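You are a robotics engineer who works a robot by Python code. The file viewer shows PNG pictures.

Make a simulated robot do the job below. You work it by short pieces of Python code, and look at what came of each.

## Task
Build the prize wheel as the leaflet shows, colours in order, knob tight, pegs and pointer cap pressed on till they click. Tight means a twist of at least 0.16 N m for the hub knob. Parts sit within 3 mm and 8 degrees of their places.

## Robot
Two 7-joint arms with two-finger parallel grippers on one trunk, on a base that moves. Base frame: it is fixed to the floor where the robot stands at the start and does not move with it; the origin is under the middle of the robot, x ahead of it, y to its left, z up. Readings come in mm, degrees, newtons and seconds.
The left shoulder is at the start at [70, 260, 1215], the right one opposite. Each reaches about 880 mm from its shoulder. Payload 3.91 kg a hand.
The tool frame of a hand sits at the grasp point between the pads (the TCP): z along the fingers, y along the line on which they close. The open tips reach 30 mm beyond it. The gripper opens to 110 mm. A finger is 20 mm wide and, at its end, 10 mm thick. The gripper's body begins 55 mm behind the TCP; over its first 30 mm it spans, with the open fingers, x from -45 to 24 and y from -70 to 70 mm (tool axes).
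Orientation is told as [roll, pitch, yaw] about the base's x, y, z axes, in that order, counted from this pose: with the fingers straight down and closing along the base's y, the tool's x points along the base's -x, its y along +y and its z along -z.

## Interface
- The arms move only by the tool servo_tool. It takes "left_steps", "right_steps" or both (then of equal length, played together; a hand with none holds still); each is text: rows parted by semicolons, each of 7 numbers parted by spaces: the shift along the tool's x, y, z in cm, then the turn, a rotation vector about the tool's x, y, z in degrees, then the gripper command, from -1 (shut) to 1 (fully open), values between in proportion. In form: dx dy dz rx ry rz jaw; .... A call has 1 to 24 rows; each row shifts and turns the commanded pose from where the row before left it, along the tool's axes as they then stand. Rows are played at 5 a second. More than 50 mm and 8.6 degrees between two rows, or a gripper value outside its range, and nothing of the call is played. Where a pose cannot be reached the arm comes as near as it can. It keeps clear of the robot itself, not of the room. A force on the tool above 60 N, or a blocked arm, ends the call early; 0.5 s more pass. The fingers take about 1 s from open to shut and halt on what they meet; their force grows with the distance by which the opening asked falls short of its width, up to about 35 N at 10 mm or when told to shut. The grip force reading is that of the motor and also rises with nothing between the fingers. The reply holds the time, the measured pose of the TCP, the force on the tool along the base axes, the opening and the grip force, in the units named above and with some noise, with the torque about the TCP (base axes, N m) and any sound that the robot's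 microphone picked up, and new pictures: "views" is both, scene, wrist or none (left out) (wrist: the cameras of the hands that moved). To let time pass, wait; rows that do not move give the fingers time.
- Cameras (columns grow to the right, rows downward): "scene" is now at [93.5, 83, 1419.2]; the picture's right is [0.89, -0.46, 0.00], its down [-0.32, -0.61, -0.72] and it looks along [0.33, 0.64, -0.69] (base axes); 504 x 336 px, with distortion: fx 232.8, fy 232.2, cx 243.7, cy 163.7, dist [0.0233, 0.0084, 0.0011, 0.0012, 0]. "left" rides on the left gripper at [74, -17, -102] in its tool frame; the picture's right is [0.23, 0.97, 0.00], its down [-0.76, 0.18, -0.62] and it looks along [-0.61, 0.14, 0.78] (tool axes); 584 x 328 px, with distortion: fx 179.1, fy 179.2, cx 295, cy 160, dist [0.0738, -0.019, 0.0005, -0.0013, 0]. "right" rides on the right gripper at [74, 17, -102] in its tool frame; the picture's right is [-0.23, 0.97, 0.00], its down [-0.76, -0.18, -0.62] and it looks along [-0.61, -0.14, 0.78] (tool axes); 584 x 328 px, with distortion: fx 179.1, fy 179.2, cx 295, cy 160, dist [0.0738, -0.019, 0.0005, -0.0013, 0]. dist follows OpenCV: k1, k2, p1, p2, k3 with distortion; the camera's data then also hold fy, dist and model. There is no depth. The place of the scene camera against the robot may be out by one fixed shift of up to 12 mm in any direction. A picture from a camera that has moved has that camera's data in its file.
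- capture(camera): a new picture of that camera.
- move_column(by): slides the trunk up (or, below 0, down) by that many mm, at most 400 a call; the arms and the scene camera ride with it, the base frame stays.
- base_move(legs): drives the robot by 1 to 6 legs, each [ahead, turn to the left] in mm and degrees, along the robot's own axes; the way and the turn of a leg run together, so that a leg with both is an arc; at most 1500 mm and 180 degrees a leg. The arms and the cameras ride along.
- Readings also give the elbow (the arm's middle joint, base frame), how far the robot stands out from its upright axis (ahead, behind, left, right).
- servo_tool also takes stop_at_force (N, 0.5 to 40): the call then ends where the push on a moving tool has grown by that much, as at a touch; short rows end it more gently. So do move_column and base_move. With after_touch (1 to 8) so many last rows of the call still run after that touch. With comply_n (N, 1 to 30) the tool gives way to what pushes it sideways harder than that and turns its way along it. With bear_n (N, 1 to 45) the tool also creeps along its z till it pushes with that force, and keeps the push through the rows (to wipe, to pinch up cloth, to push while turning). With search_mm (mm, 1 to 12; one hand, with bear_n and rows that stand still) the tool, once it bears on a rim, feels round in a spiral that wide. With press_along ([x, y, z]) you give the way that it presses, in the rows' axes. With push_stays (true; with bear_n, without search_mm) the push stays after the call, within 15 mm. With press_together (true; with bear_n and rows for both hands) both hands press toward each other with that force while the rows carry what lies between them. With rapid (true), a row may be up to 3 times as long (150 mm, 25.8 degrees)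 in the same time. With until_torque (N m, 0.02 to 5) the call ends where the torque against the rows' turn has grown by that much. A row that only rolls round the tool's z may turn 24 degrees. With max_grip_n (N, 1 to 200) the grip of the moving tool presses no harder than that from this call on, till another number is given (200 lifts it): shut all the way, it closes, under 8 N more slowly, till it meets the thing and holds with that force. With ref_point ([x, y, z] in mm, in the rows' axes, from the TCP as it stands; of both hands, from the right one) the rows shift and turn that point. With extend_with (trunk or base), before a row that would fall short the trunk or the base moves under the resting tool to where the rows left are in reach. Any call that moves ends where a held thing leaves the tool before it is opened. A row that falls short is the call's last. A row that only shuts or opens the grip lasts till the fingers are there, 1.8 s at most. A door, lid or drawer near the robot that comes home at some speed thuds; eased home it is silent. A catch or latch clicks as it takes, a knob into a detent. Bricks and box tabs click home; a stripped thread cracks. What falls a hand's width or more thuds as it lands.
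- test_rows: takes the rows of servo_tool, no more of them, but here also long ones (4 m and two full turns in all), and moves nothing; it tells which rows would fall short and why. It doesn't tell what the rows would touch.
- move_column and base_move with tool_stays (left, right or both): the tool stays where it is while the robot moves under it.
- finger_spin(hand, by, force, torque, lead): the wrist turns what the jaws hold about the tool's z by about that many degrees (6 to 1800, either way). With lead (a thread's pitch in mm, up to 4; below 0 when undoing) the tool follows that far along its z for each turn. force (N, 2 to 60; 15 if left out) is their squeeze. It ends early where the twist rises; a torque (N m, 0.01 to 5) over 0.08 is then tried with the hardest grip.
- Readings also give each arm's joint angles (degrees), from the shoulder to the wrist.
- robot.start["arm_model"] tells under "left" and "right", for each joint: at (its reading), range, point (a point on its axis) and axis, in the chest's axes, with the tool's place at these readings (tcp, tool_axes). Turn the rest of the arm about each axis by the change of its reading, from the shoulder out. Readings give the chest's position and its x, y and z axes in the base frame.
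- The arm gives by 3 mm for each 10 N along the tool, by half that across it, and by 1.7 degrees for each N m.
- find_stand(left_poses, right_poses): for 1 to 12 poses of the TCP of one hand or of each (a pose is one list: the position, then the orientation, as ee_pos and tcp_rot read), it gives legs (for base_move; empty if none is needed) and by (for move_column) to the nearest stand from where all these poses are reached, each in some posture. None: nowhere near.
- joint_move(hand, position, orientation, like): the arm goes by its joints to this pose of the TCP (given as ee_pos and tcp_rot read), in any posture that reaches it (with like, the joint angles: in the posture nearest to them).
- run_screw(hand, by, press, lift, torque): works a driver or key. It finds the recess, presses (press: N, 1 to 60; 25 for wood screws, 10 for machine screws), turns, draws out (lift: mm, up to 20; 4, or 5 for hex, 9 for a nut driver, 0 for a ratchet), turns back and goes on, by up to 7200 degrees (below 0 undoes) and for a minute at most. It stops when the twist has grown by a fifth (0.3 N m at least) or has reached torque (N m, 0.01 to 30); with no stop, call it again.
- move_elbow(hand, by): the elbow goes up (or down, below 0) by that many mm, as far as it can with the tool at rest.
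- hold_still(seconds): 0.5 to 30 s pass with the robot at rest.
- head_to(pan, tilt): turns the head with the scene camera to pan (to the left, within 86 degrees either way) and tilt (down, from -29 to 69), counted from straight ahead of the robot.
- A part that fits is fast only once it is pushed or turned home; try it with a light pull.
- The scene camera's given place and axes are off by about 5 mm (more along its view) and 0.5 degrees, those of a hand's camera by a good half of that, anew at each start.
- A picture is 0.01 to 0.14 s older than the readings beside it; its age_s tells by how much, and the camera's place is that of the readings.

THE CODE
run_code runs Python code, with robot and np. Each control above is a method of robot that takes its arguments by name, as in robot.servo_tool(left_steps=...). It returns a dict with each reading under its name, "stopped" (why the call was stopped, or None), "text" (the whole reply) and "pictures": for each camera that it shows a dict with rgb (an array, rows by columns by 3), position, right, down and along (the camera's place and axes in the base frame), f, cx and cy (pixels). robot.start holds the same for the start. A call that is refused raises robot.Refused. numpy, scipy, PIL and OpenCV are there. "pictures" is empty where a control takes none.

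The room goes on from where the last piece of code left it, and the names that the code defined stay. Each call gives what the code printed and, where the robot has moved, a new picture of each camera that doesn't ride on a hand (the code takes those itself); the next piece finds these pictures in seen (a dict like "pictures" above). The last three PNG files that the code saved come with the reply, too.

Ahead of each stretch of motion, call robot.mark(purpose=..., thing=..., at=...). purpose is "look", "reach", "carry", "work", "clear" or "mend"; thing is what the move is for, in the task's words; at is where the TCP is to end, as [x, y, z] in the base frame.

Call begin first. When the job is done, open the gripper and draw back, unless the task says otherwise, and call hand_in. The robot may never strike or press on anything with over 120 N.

Request:
begin()

```text
The code runs in /workdir/runs/start0.
time_s: 0.0
left_ee_pos: [396.2, 493.8, 1127.7]
left_tcp_rot: [0.1, 0.0, 0.0]
left_contact_force: [0.9, -0.1, 0.5]
left_ft_torque: [-0.02, 0.0, -0.01]
left_grip_width: 110.1
left_gripper_force: 0.1
left_joint angles: [-15.7, 126.9, 16.8, 114.8, -71.4, 30.6, 130.6]
left_elbow: [162.8, 559.1, 1429.4]
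right_ee_pos: [384.8, 33.9, 1141.8]
right_tcp_rot: [-0.1, 0.0, 0.0]
right_contact_force: [-0.1, 0.6, 0.4]
right_ft_torque: [0.02, 0.01, -0.02]
right_grip_width: 110.1
right_gripper_force: 0.0
right_joint angles: [134.8, -3.5, -104.5, 107.9, -57.8, 37.0, -153.5]
right_elbow: [339.4, -206.2, 1474.3]
trunk travel left (down, up): [-725.0, 215.0]
robot x, y, heading: [-0.7, -4.1, -0.2]
stands out: [451.0, 284.0, 641.0, 323.0]
chest position: [0.2, 1.2, 1215.0]
chest axes: [[1.0, 0.0, -0.0001], [0.0, 1.0, -0.0002], [0.0001, 0.0002, 1.0]]
head pan, tilt: [62.3, 43.9]
at 0 s; pictures: scene
```

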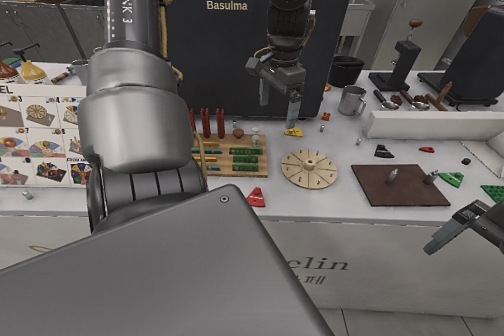

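```python
from PIL import Image
import cv2, os
print(os.getcwd())
print({k:(v if k not in('pictures','text') else '..') for k,v in robot.start.items()})
def save(p,name,s=2):
    im=Image.fromarray(p['rgb']); im=im.resize((im.width*s,im.height*s),Image.LANCZOS); im.save(name)
P={}
for c in ['scene','left','right']:
    r=robot.capture(camera=c)
    P[c]=r['pictures'][c]
    print(c,{k:v for k,v in P[c].items() if k!='rgb'})
    save(P[c],c+'.png',3)
```

```text
/workdir/runs/start0
{'stopped': None, 'text': '..', 'time_s': 0.0, 'left_ee_pos': [396.2, 493.8, 1127.7], 'left_tcp_rot': [0.1, 0.0, 0.0], 'left_contact_force': [0.9, -0.1, 0.5], 'left_ft_torque': [-0.02, 0.0, -0.01], 'left_grip_width': 110.1, 'left_gripper_force': 0.1, 'left_joint angles': [-15.7, 126.9, 16.8, 114.8, -71.4, 30.6, 130.6], 'left_elbow': [162.8, 559.1, 1429.4], 'right_ee_pos': [384.8, 33.9, 1141.8], 'right_tcp_rot': [-0.1, 0.0, 0.0], 'right_contact_force': [-0.1, 0.6, 0.4], 'right_ft_torque': [0.02, 0.01, -0.02], 'right_grip_width': 110.1, 'right_gripper_force': 0.0, 'right_joint angles': [134.8, -3.5, -104.5, 107.9, -57.8, 37.0, -153.5], 'right_elbow': [339.4, -206.2, 1474.3], 'trunk travel left (down, up)': [-725.0, 215.0], 'robot x, y, heading': [-0.7, -4.1, -0.2], 'stands out': [451.0, 284.0, 641.0, 323.0], 'chest position': [0.2, 1.2, 1215.0], 'chest axes': [[1.0, 0.0, -0.0001], [0.0, 1.0, -0.0002], [0.0001, 0.0002, 1.0]], 'head pan, tilt': [62.3, 43.9], 'pictures': '..', 'arm_model': {'left': {'at': [-15.73, 126.86, 16.85, 114.81, -71.35, 30.57, 130.62], 'range': [[-66.0, 170.0], [-23.0, 147.0], [-147.0, 147.0], [2.0, 144.0], [-84.0, 84.0], [-115.0, 115.0], [-172.0, 172.0]], 'point': [[69.8, 187.5, 0.1], [69.8, 259.9, 0.1], [88.3, 350.7, 65.7], [161.9, 557.2, 217.6], [370.7, 462.9, 169.5], [396.4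, 492.9, 102.8], [396.5, 492.9, 47.8]], 'axis': [[0.0, -1.0, -0.0002], [0.9626, 0.0001, -0.2709], [-0.1625, -0.8, -0.5776], [0.0715, 0.5743, -0.8155], [-0.5604, -0.6532, -0.5092], [-0.7589, 0.6512, -0.0001], [-0.0005, -0.0004, 1.0]], 'slides': [False, False, False, False, False, False, False], 'tcp': [396.5, 492.9, -87.2], 'tool_axes': [[-1.0, 0.0003, -0.0005], [0.0003, 1.0, 0.0004], [0.0005, 0.0004, -1.0]]}, 'right': {'at': [134.81, -3.55, -104.48, 107.94, -57.83, 36.96, -153.55], 'range': [[-66.0, 170.0], [-23.0, 147.0], [-147.0, 147.0], [2.0, 144.0], [-84.0, 84.0], [-115.0, 115.0], [-172.0, 172.0]], 'point': [[69.8, -188.1, 0.0], [69.8, -260.4, 0.0], [150.2, -253.4, 79.9], [341.9, -207.1, 259.4], [343.0, 12.9, 179.4], [384.7, 33.7, 117.5], [384.8, 33.7, 62.5]], 'axis': [[0.0, -1.0, -0.0002], [0.7049, 0.0002, -0.7093], [0.708, 0.0617, 0.7035], [-0.6935, 0.2494, 0.676], [0.7147, 0.3564, 0.6018], [-0.4461, 0.895, -0.0001], [0.0007, 0.0002, -1.0]], 'slides': [False, False, False, False, False, False, False], 'tcp': [384.9, 33.7, -72.5], 'tool_axes': [[-1.0, -0.0008, -0.0007], [-0.0008, 1.0, 0.0002], [0.0007, 0.0002, -1.0]]}}}
scene {'position': array([  93.5,   83. , 1419.2]), 'right': array([ 0.8854, -0.4648,  0.    ]), 'down': array([-0.3225, -0.6143, -0.7202]), 'along': array([ 0.3347,  0.6377, -0.6938]), 'f': 232.8, 'cx': 243.7, 'cy': 163.7, 'fy': 232.2, 'dist': array([0.0233, 0.0084, 0.0011, 0.0012, 0.    ]), 'model': 'radial', 'age_s': 0.039}
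left {'position': array([ 323.6,  475.6, 1229.7]), 'right': array([-2.261e-01,  9.741e-01,  3.000e-04]), 'down': array([0.7626, 0.1768, 0.6223]), 'along': array([ 0.606 ,  0.1409, -0.7828]), 'f': 179.1, 'cx': 295.0, 'cy': 160.0, 'fy': 179.2, 'dist': array([ 0.0738, -0.019 ,  0.0005, -0.0013,  0.    ]), 'model': 'radial', 'age_s': 0.043}
right {'position': array([ 311.5,   51.2, 1244.3]), 'right': array([ 0.227 ,  0.9739, -0.001 ]), 'down': array([ 0.7619, -0.1769,  0.6231]), 'along': array([ 0.6067, -0.1422, -0.7822]), 'f': 179.1, 'cx': 295.0, 'cy': 160.0, 'fy': 179.2, 'dist': array([ 0.0738, -0.019 ,  0.0005, -0.0013,  0.    ]), 'model': 'radial', 'age_s': 0.052}
at 0 s; pictures: scene.png, left.png, right.png
```

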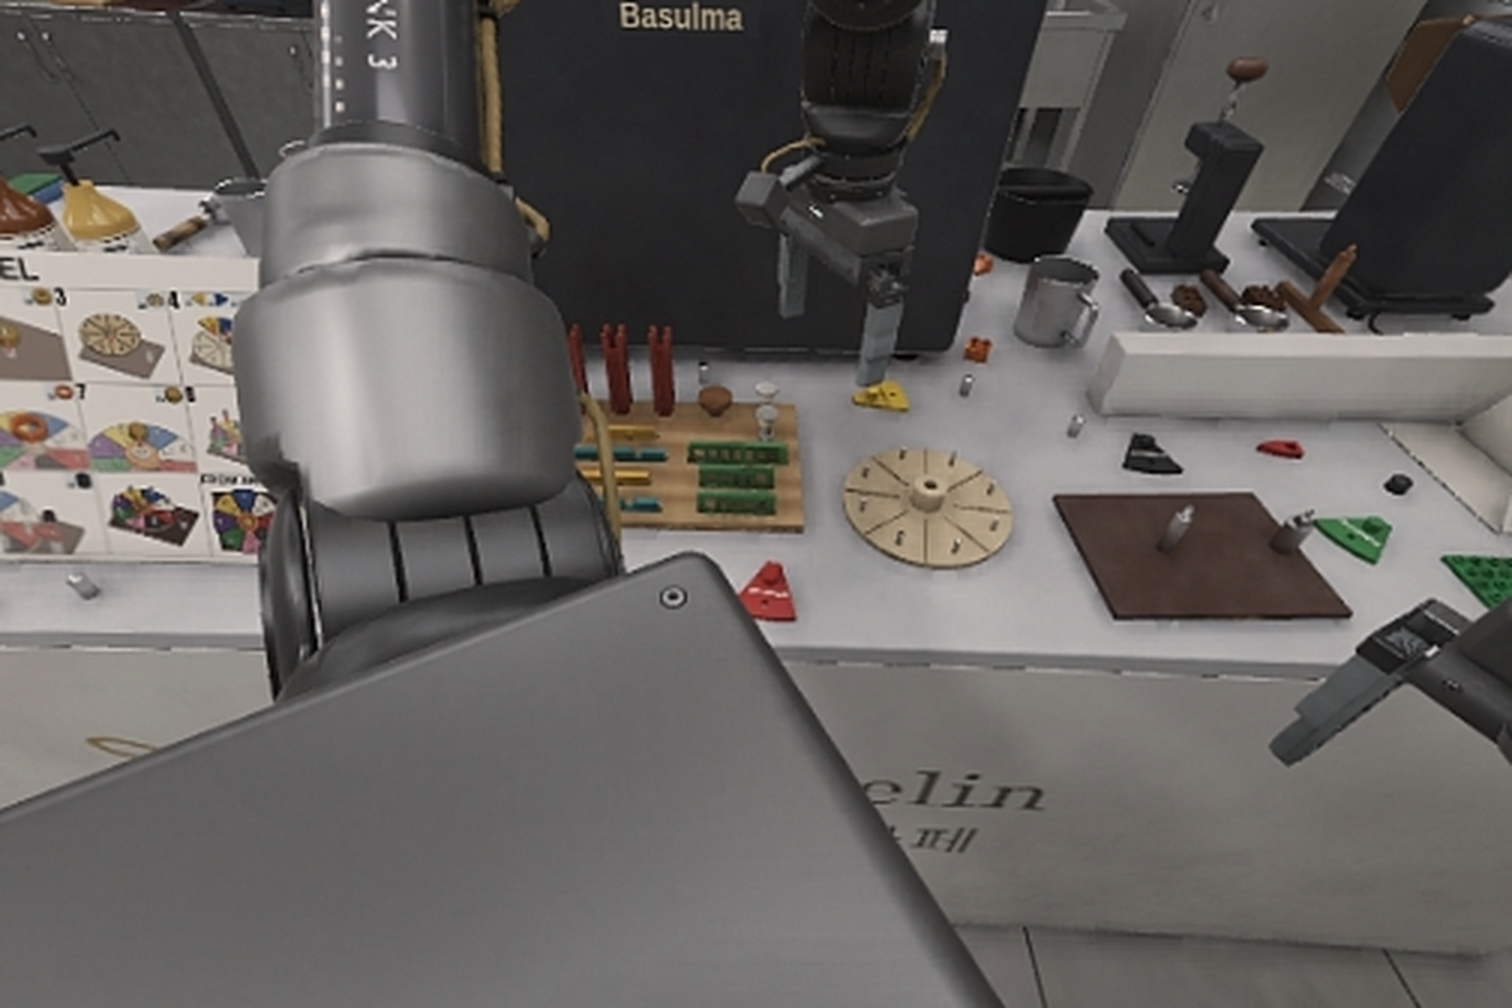

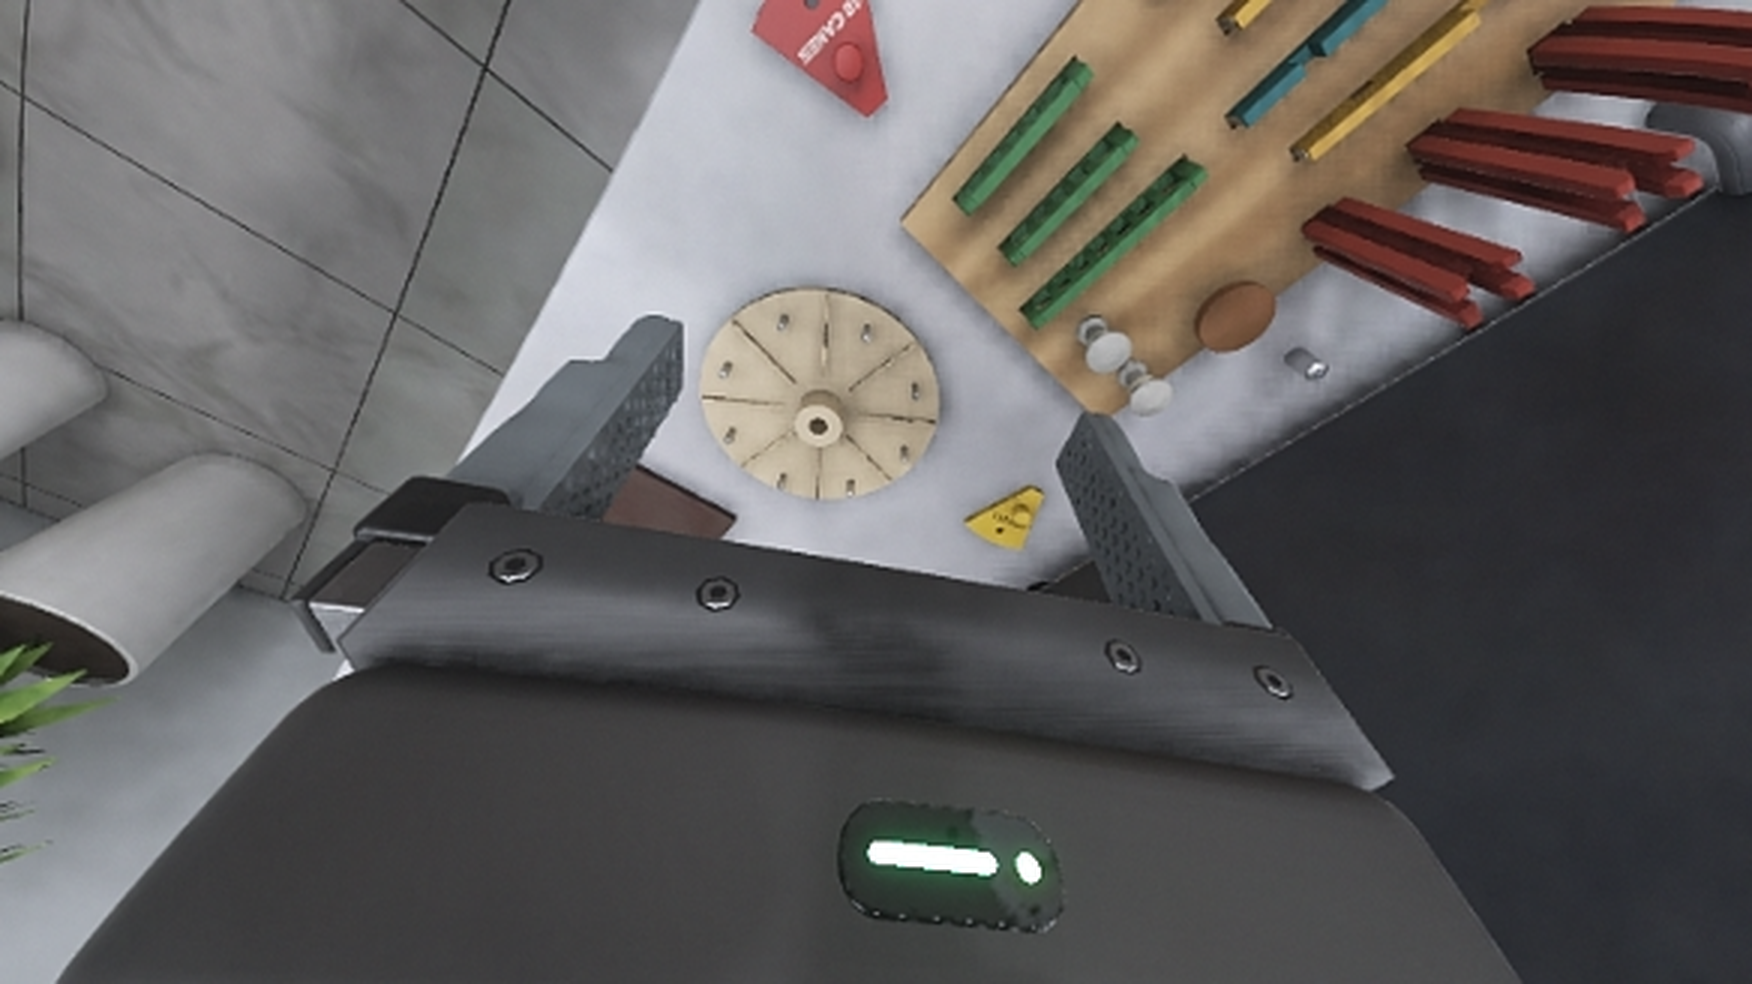

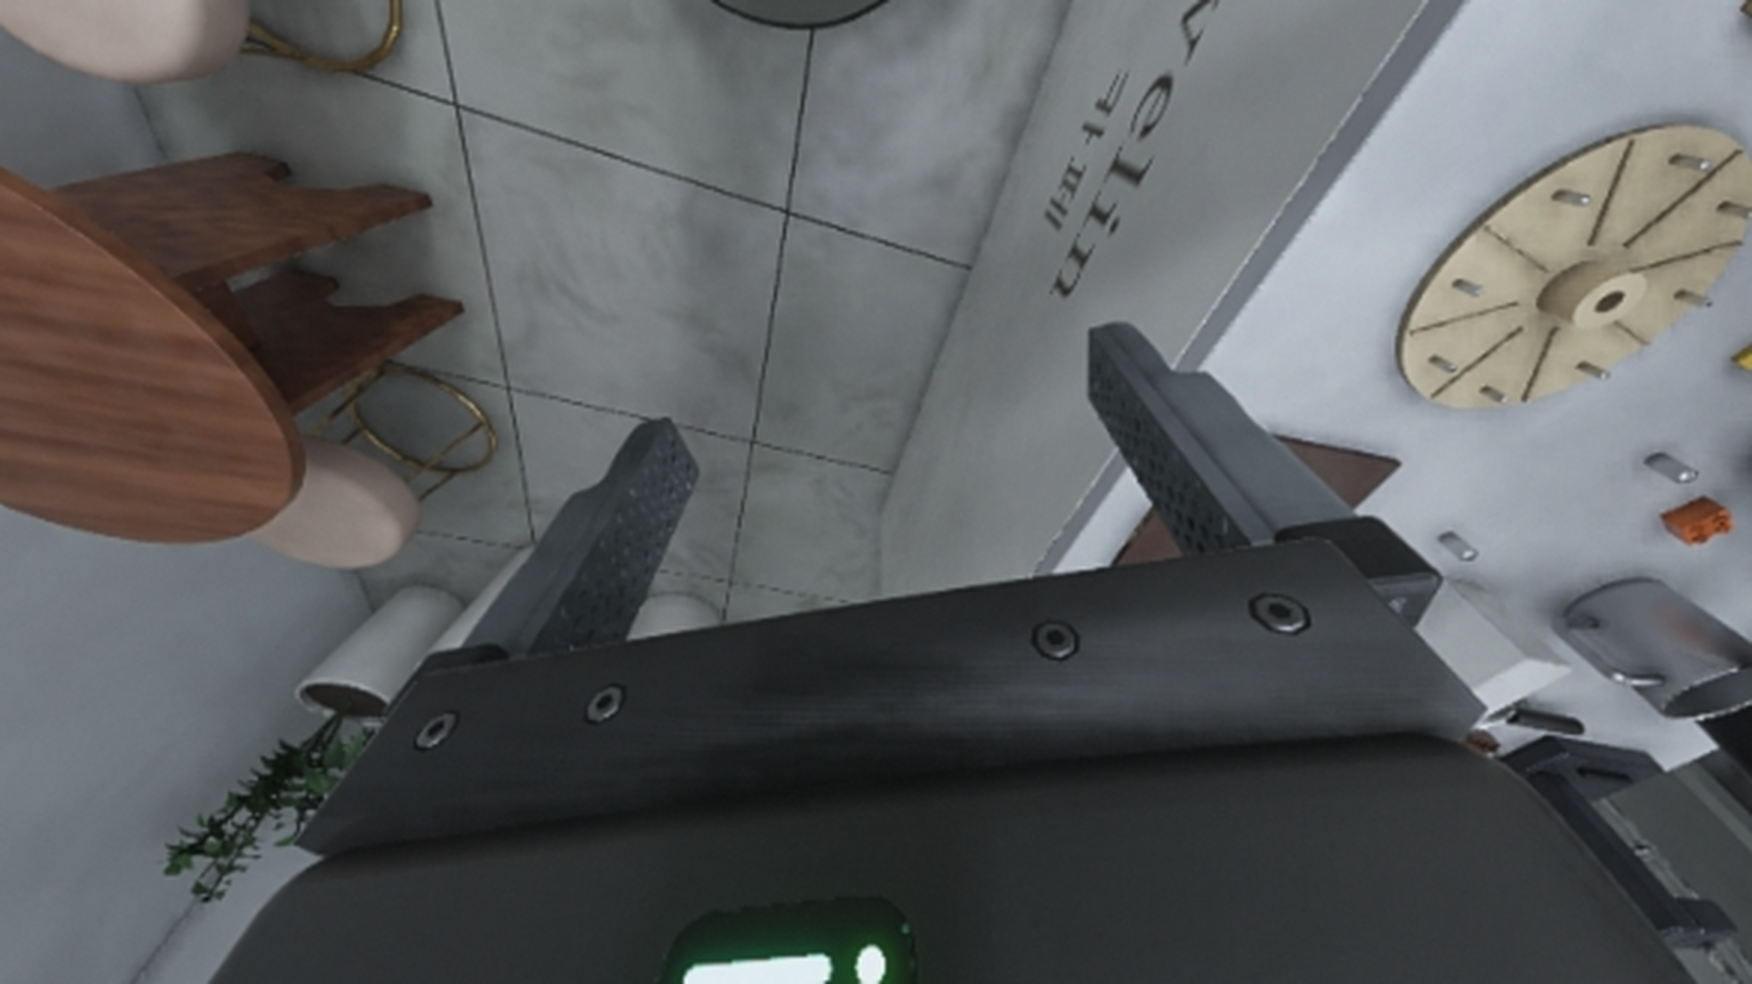

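```python
from scipy.spatial.transform import Rotation as Rot
np.set_printoptions(precision=1,suppress=True,linewidth=160)
def KD(p): return np.array([[p['f'],0,p['cx']],[0,p.get('fy',p['f']),p['cy']],[0,0,1.]]), np.array(p.get('dist',np.zeros(5)),float)
def camR(p): return np.array([p['right'],p['down'],p['along']],float).T
def ray(p,u,v):
    K,D=KD(p)
    x=cv2.undistortPointsIter(np.array([[[u,v]]],float),K,D,None,None,(3,50,1e-9))[0,0]
    d=camR(p)@np.array([x[0],x[1],1.]); return np.array(p['position'],float),d/np.linalg.norm(d)
def onz(p,u,v,z):
    o,d=ray(p,u,v); return o+d*(z-o[2])/d[2]
def proj(p,X):
    K,D=KD(p); X=np.atleast_2d(np.array(X,float))
    Xc=(X-np.array(p['position']))@camR(p)
    uv,_=cv2.projectPoints(Xc.reshape(-1,1,3),np.zeros(3),np.zeros(3),K,D)
    return uv.reshape(-1,2)
def tri(obs):
    A=np.zeros((3,3));b=np.zeros(3);rs=[]
    for p,u,v in obs:
        o,d=ray(p,u,v);M=np.eye(3)-np.outer(d,d);A+=M;b+=M@o;rs.append((o,M))
    X=np.linalg.solve(A,b)
    return X,[float(np.linalg.norm(M@(X-o))) for o,M in rs]
s,l,r_=P['scene'],P['left'],P['right']
f=lambda a:(a+0.5)/3-0.5
print('hub top',tri([(s,f(930),f(485)),(l,f(818),f(426)),(r_,f(1609),f(300))]))
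print('board corner',tri([(s,f(803),f(530)),(l,f(903),f(225))]))
print('base corner',tri([(s,f(1055),f(495)),(l,f(737),f(517)),(r_,f(1400),f(462))]))
```

```text
hub top (array([551.7, 477.2, 883.4]), [4.916518919656204, 1.7208400098795085, 3.543229210939774])
board corner (array([404.8, 506.6, 861.3]), [1.5371474731158776, 1.5371474731159613])
base corner (array([689.3, 418.4, 856.6]), [4.609056592609673, 3.076819901580104, 3.7757275824851995])
at 0 s; pictures: none, as the robot has not moved
```

```python
for n,(u,v) in dict(edgeL=(0,632),edgeL2=(255,637),edgeM=(800,648),edgeR=(1340,665),wheel=(927,510),axle=(1168,548),post=(1285,548),leafR=(265,562),leafL=(0,560),peg0=(88,594),red=(770,598),green=(1358,540),black=(1150,460),pointer=(1280,452),cap=(1398,488),yel=(882,400),machine=(940,355),mach2=(580,350),peg1=(1073,433),peg2=(965,392),peg3=(703,380)).items():
    print(n,onz(s,f(u),f(v),850))
```

```text
edgeL [-335.3  760.4  850. ]
edgeL2 [-129.3  641.6  850. ]
edgeM [325.6 386.4 850. ]
edgeR [754.6 145.7 850. ]
wheel [551.3 476.8 850. ]
axle [741.8 312.6 850. ]
post [849.8 256.8 850. ]
leafR [-117.4  741.4  850. ]
leafL [-352.6  870.8  850. ]
peg0 [-271.   776.4  850. ]
red [330. 451. 850.]
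green [927.6 229.7 850. ]
black [846.  419.8 850. ]
pointer [995.7 357.9 850. ]
cap [1049.2  257.6  850. ]
yel [632.5 671.8 850. ]
machine [774.1 722.3 850. ]
mach2 [309.7 982.2 850. ]
peg1 [804.7 500.7 850. ]
peg2 [744.  633.7 850. ]
peg3 [437.9 827.5 850. ]
at 0 s; pictures: none, as the robot has not moved
```

```python
robot.mark(purpose="look",thing="prize wheel parts on the counter",at=[385,34,1142])
r=robot.head_to(pan=18,tilt=35)
S1=r['pictures']['scene']; save(S1,'scene.png',3)
print(r['text'])
```

```text
time_s: 1.5
left_ee_pos: [396.2, 493.8, 1127.7]
left_tcp_rot: [0.1, 0.0, 0.0]
left_contact_force: [-0.2, -0.3, -0.6]
left_ft_torque: [0.0, -0.03, 0.01]
left_grip_width: 110.1
left_gripper_force: 0.1
left_joint angles: [-15.7, 126.9, 16.8, 114.8, -71.4, 30.6, 130.6]
left_elbow: [162.8, 559.1, 1429.4]
right_ee_pos: [384.8, 33.9, 1141.8]
right_tcp_rot: [-0.1, 0.0, 0.0]
right_contact_force: [0.8, 0.0, -1.0]
right_ft_torque: [0.01, 0.01, -0.01]
right_grip_width: 110.1
right_gripper_force: 0.0
right_joint angles: [134.8, -3.5, -104.5, 107.9, -57.8, 37.0, -153.6]
right_elbow: [339.4, -206.2, 1474.3]
trunk travel left (down, up): [-725.0, 215.0]
robot x, y, heading: [-0.7, -4.1, -0.2]
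stands out: [451.0, 284.0, 642.0, 323.0]
chest position: [0.2, 1.2, 1215.0]
chest axes: [[1.0, 0.0, -0.0001], [0.0, 1.0, -0.0003], [0.0001, 0.0003, 1.0]]
head pan, tilt: [18.1, 35.0]
at 2 s; pictures: scene, scene.png
```

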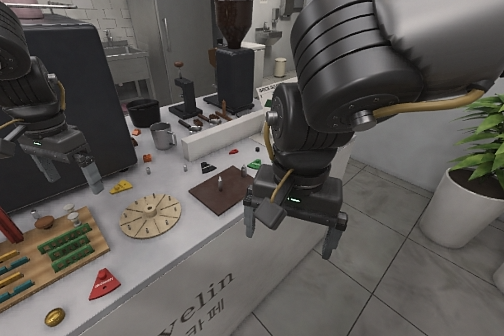

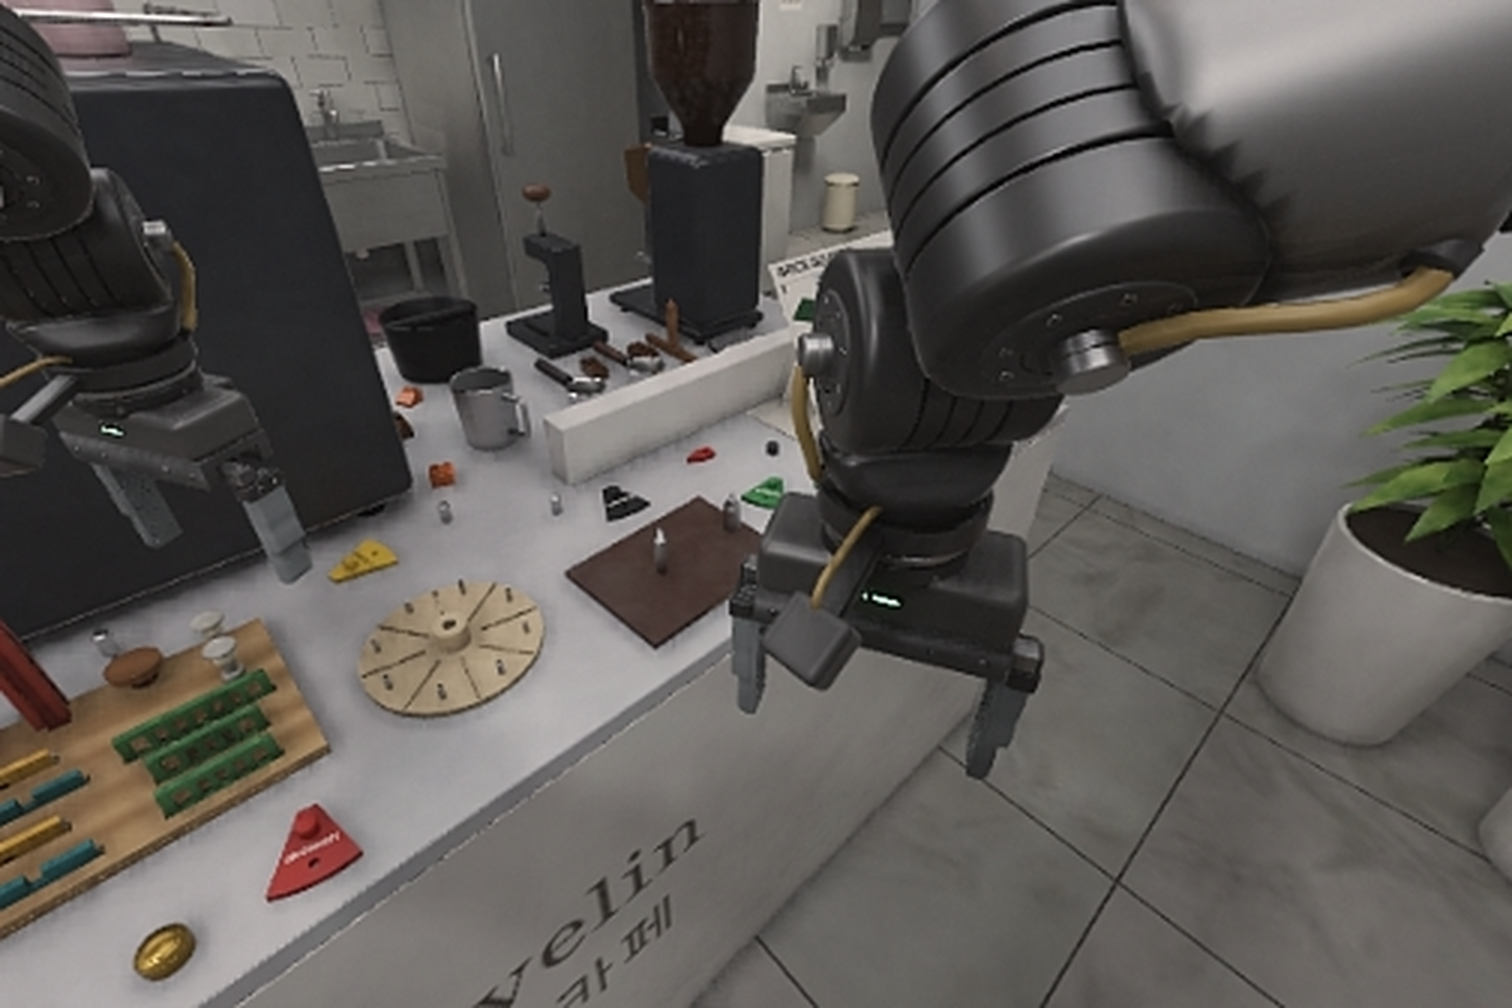

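```python
robot.mark(purpose="look",thing="leaflet",at=[396,494,1128])
r=robot.head_to(pan=86,tilt=30)
S2=r['pictures']['scene']; save(S2,'scene.png',3)
```

```text
at 3 s; pictures: scene, scene.png
```

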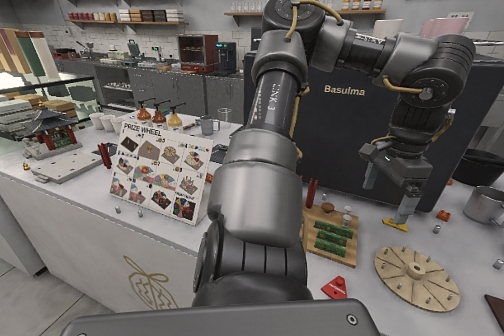

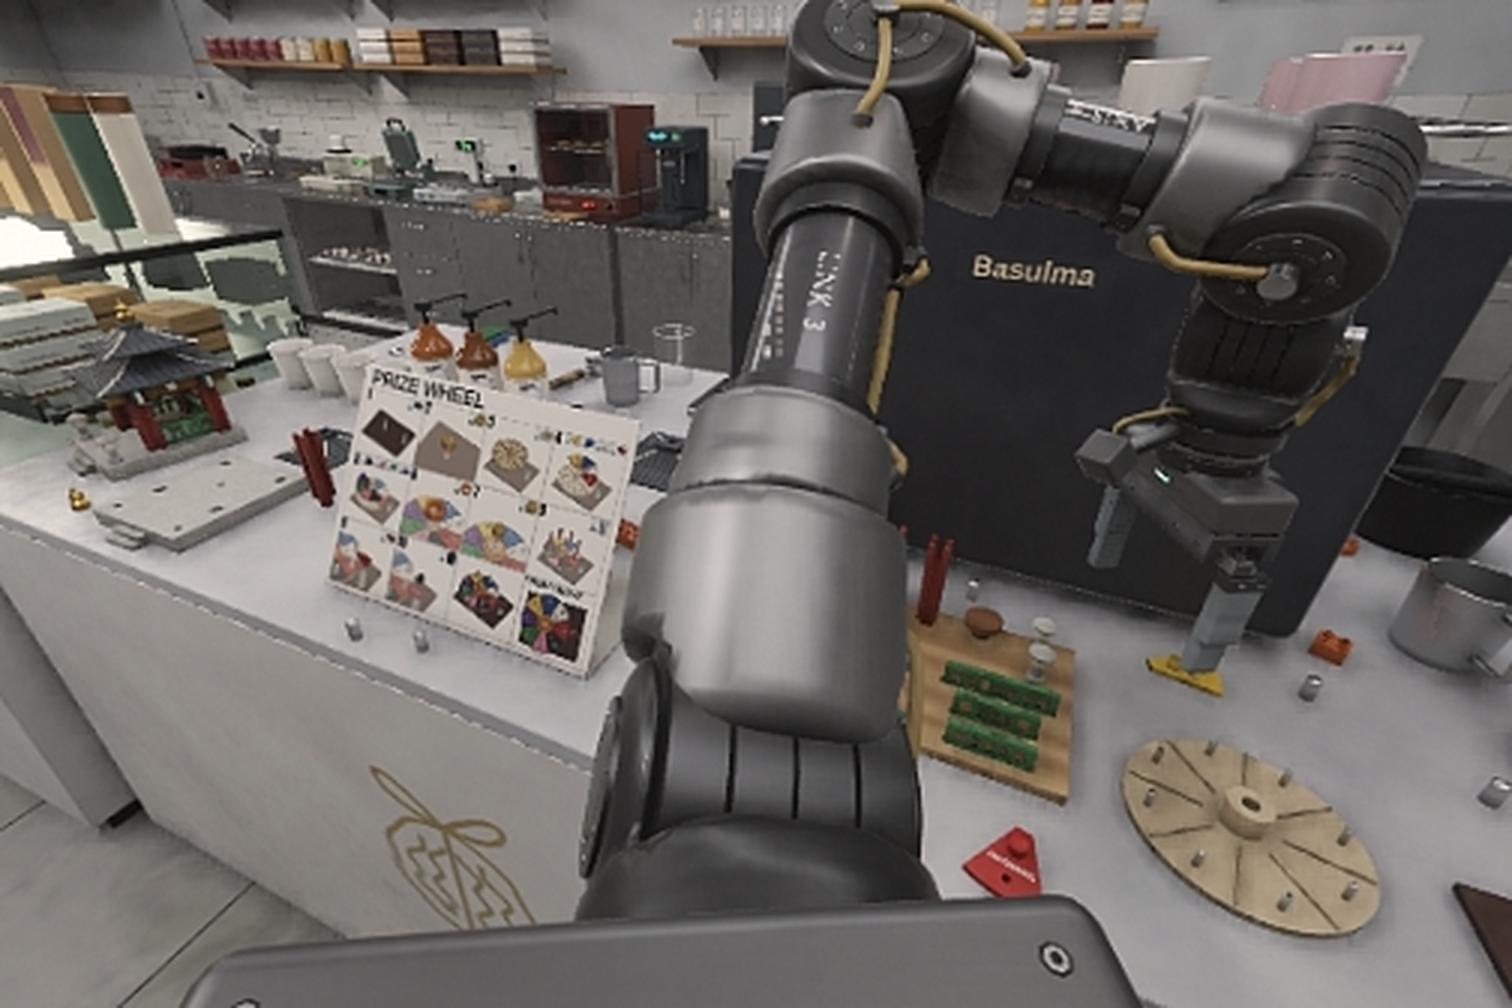

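```python
def cap(c,n=1):
    ps=[robot.capture(camera=c)['pictures'][c] for i in range(n)]
    p=dict(ps[-1]); p['rgb']=np.mean([q['rgb'].astype(float) for q in ps],0).round().astype(np.uint8); return p
def crop(p,box,name,s=8):
    im=Image.fromarray(p['rgb']).crop(box); im=im.resize((im.width*s,im.height*s),Image.BICUBIC); im.save(name)
S2=cap('scene',6)
crop(S2,(100,112,225,232),'a.png',10)
th=np.radians(60.6); A_=np.array([np.cos(th),np.sin(th),0]); B_=np.array([-np.sin(th),np.cos(th),0])
ab=lambda X:np.array([X@A_,X@B_,X[2]])
for n,(u,v) in dict(BL=(328,585),BR=(585,678),peg=(354,637),peg2=(422,648),gold=(78,507)).items(): print(n,ab(onz(S2,f(u),f(v),850)))
print('gold',ab(onz(S1,f(165),f(955),855)))
for z in (1000,1050,1100): print(z,ab(onz(S2,f(368),f(364),z)),ab(onz(S2,f(640),f(420),z)))
```

```text
BL [577.5 830.7 850. ]
BR [581.9 408.9 850. ]
peg [518.7 709.5 850. ]
peg2 [539.3 618.2 850. ]
gold [ 553.9 1366.3  850. ]
gold [554.6  33.7 855. ]
1000 [ 949.2 1135.4 1000. ] [ 949.5  551.5 1000. ]
1050 [ 855.5 1007.4 1050. ] [ 855.8  489.3 1050. ]
1100 [ 761.8  879.4 1100. ] [ 762.   427.2 1100. ]
at 3 s; pictures: a.png
```

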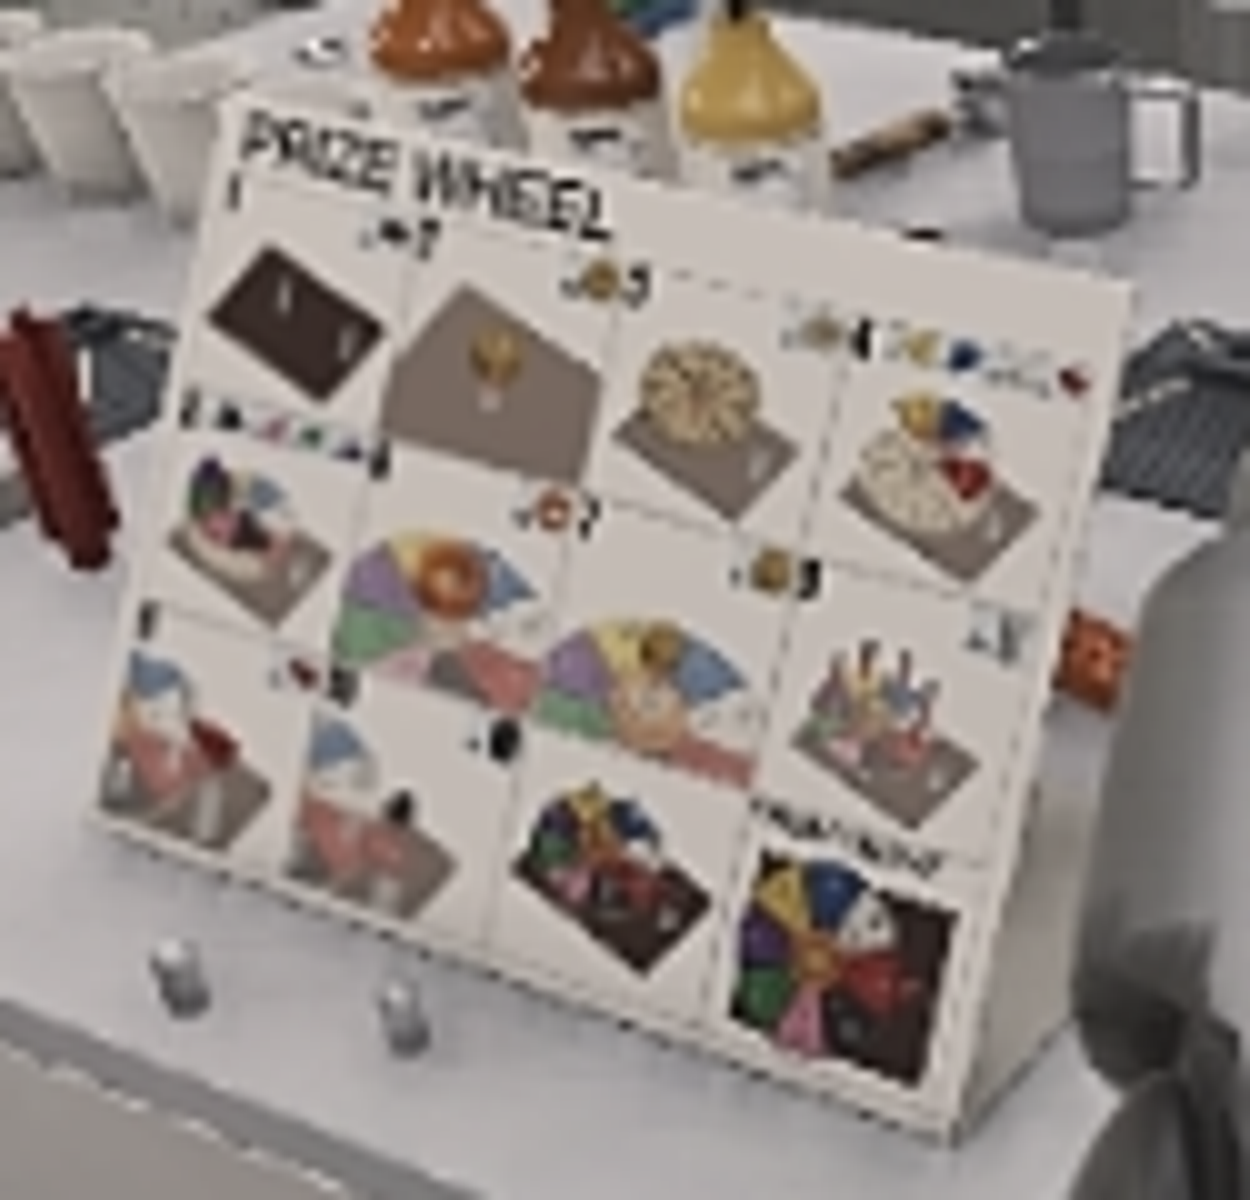

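```python
AM=robot.start['arm_model']
from scipy.optimize import least_squares
def fk(h,q,allp=False):
    m=AM[h]; R=np.eye(3); t=np.zeros(3); pts=[]
    for i in range(7):
        p=np.array(m['point'][i]); ax=np.array(m['axis'][i]); ax=ax/np.linalg.norm(ax)
        pts.append(R@p+t)
        Ri=Rot.from_rotvec(ax*np.radians(q[i]-m['at'][i])).as_matrix()
        t=R@(p-Ri@p)+t; R=R@Ri
    T=R@np.array(m['tcp'])+t; Ro=R@np.array(m['tool_axes']).T
    return (T,Ro,np.array(pts)) if allp else (T,Ro)
for h in ('left','right'):
    sh=np.array(AM[h]['point'][1])
    for q4 in (2,10,20,40,60,90,120,144):
        q=list(AM[h]['at']); q[3]=q4; T,Ro,pts=fk(h,q,True); print(h,q4,np.linalg.norm(pts[5]-sh).round(),end='; ')
    print()
    print(fk(h,[0,0,0,0,0,0,0],True))
for z in (50,200,300): print([onz(P['right'],f(u),f(v),z) for u,v in ((715,2),(800,26),(885,2))])
crop(S1,(35,295,75,335),'a.png',20)
```

```text
left 2 640.0; left 10 643.0; left 20 641.0; left 40 624.0; left 60 589.0; left 90 506.0; left 120 393.0; left 144 290.0; 
(array([  70. ,  260.1, -877.9]), array([[-1.,  0.,  0.],
       [ 0.,  1.,  0.],
       [-0.,  0., -1.]]), array([[  69.8,  187.5,    0.1],
       [  69.8,  259.9,    0.1],
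       [  69.9,  260. , -113.4],
       [ 101. ,  260. , -378.3],
       [  70.1,  260.1, -610.4],
       [  70.1,  260.1, -687.9],
       [  70.1,  260.2, -742.9]]))
right 2 656.0; right 10 658.0; right 20 656.0; right 40 638.0; right 60 601.0; right 90 514.0; right 120 396.0; right 144 287.0; 
(array([  69.9, -260.3, -878. ]), array([[-1.,  0.,  0.],
       [ 0.,  1.,  0.],
       [-0.,  0., -1.]]), array([[  69.8, -188.1,    0. ],
       [  69.8, -260.4,   -0. ],
       [  69.8, -260.4, -113.6],
       [ 100.9, -260.3, -378.4],
       [  69.8, -260.3, -610.5],
       [  69.9, -260.3, -688. ],
       [  69.8, -260.3, -743. ]]))
[array([ 211. , -209.6,   50. ]), array([267.4, -85.2,  50. ]), array([270.9,  58.6,  50. ])]
[array([ 223.6, -176.9,  200. ]), array([273. , -68.1, 200. ]), array([276. ,  57.7, 200. ])]
[array([ 232., -155.,  300.]), array([276.6, -56.7, 300. ]), array([279.4,  57. , 300. ])]
at 3 s; pictures: a.png
```

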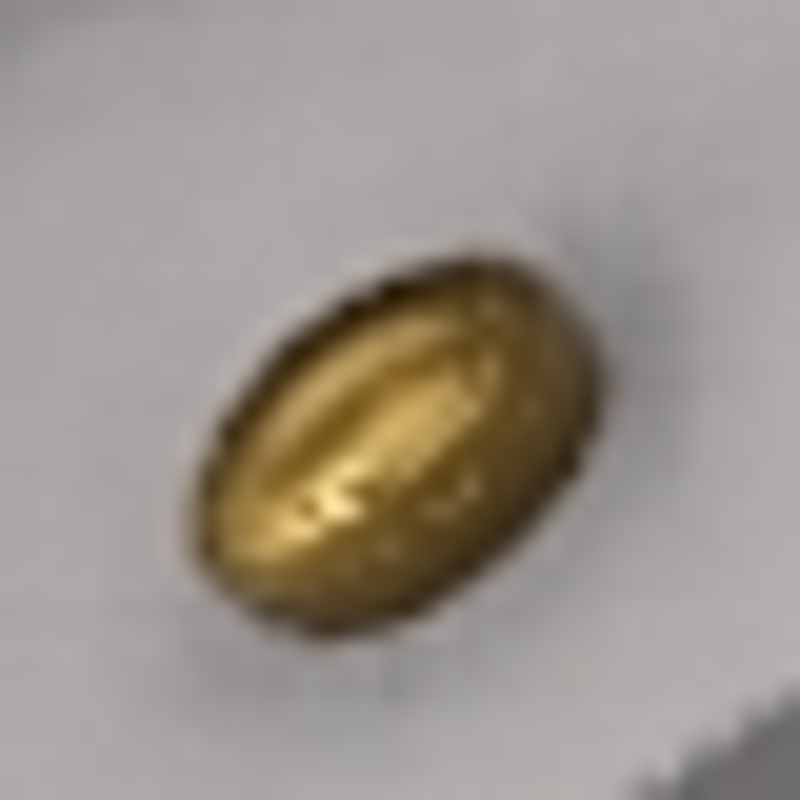

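```python
print(onz(S1,f(1330),f(735),0))
robot.mark(purpose="reach",thing="prize wheel base on the counter",at=[746,494,1128])
r=robot.base_move(legs=[[350,0]])
print(r['text'])
S3=cap('scene',4); save(S3,'scene3.png',3)
L3=cap('left',3); save(L3,'left.png',3)
R3=cap('right',3); save(R3,'right.png',3)
```

```text
[1584.4 -975.4    0. ]
time_s: 6.0
left_ee_pos: [747.6, 496.1, 1126.0]
left_tcp_rot: [0.1, 0.1, 0.1]
left_contact_force: [1.0, -0.4, -0.3]
left_ft_torque: [-0.02, 0.01, 0.01]
left_grip_width: 110.1
left_gripper_force: 0.1
left_joint angles: [-15.7, 126.8, 16.8, 114.8, -71.4, 30.6, 130.6]
left_elbow: [509.9, 559.8, 1432.3]
right_ee_pos: [737.5, 36.0, 1141.0]
right_tcp_rot: [0.0, 0.0, 0.2]
right_contact_force: [0.7, -0.3, -1.2]
right_ft_torque: [0.01, 0.04, -0.01]
right_grip_width: 110.1
right_gripper_force: 0.0
right_joint angles: [134.8, -3.6, -104.5, 107.9, -57.8, 37.0, -153.6]
right_elbow: [694.5, -205.3, 1473.9]
trunk travel left (down, up): [-725.0, 215.0]
robot x, y, heading: [347.5, -0.2, 0.1]
stands out: [452.0, 284.0, 642.0, 323.0]
chest position: [351.5, 1.0, 1215.5]
chest axes: [[1.0, 0.0025, -0.0016], [-0.0025, 1.0, -0.0004], [0.0016, 0.0004, 1.0]]
head pan, tilt: [85.9, 30.1]
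at 6 s; pictures: scene, scene3.png, left.png, right.png
```

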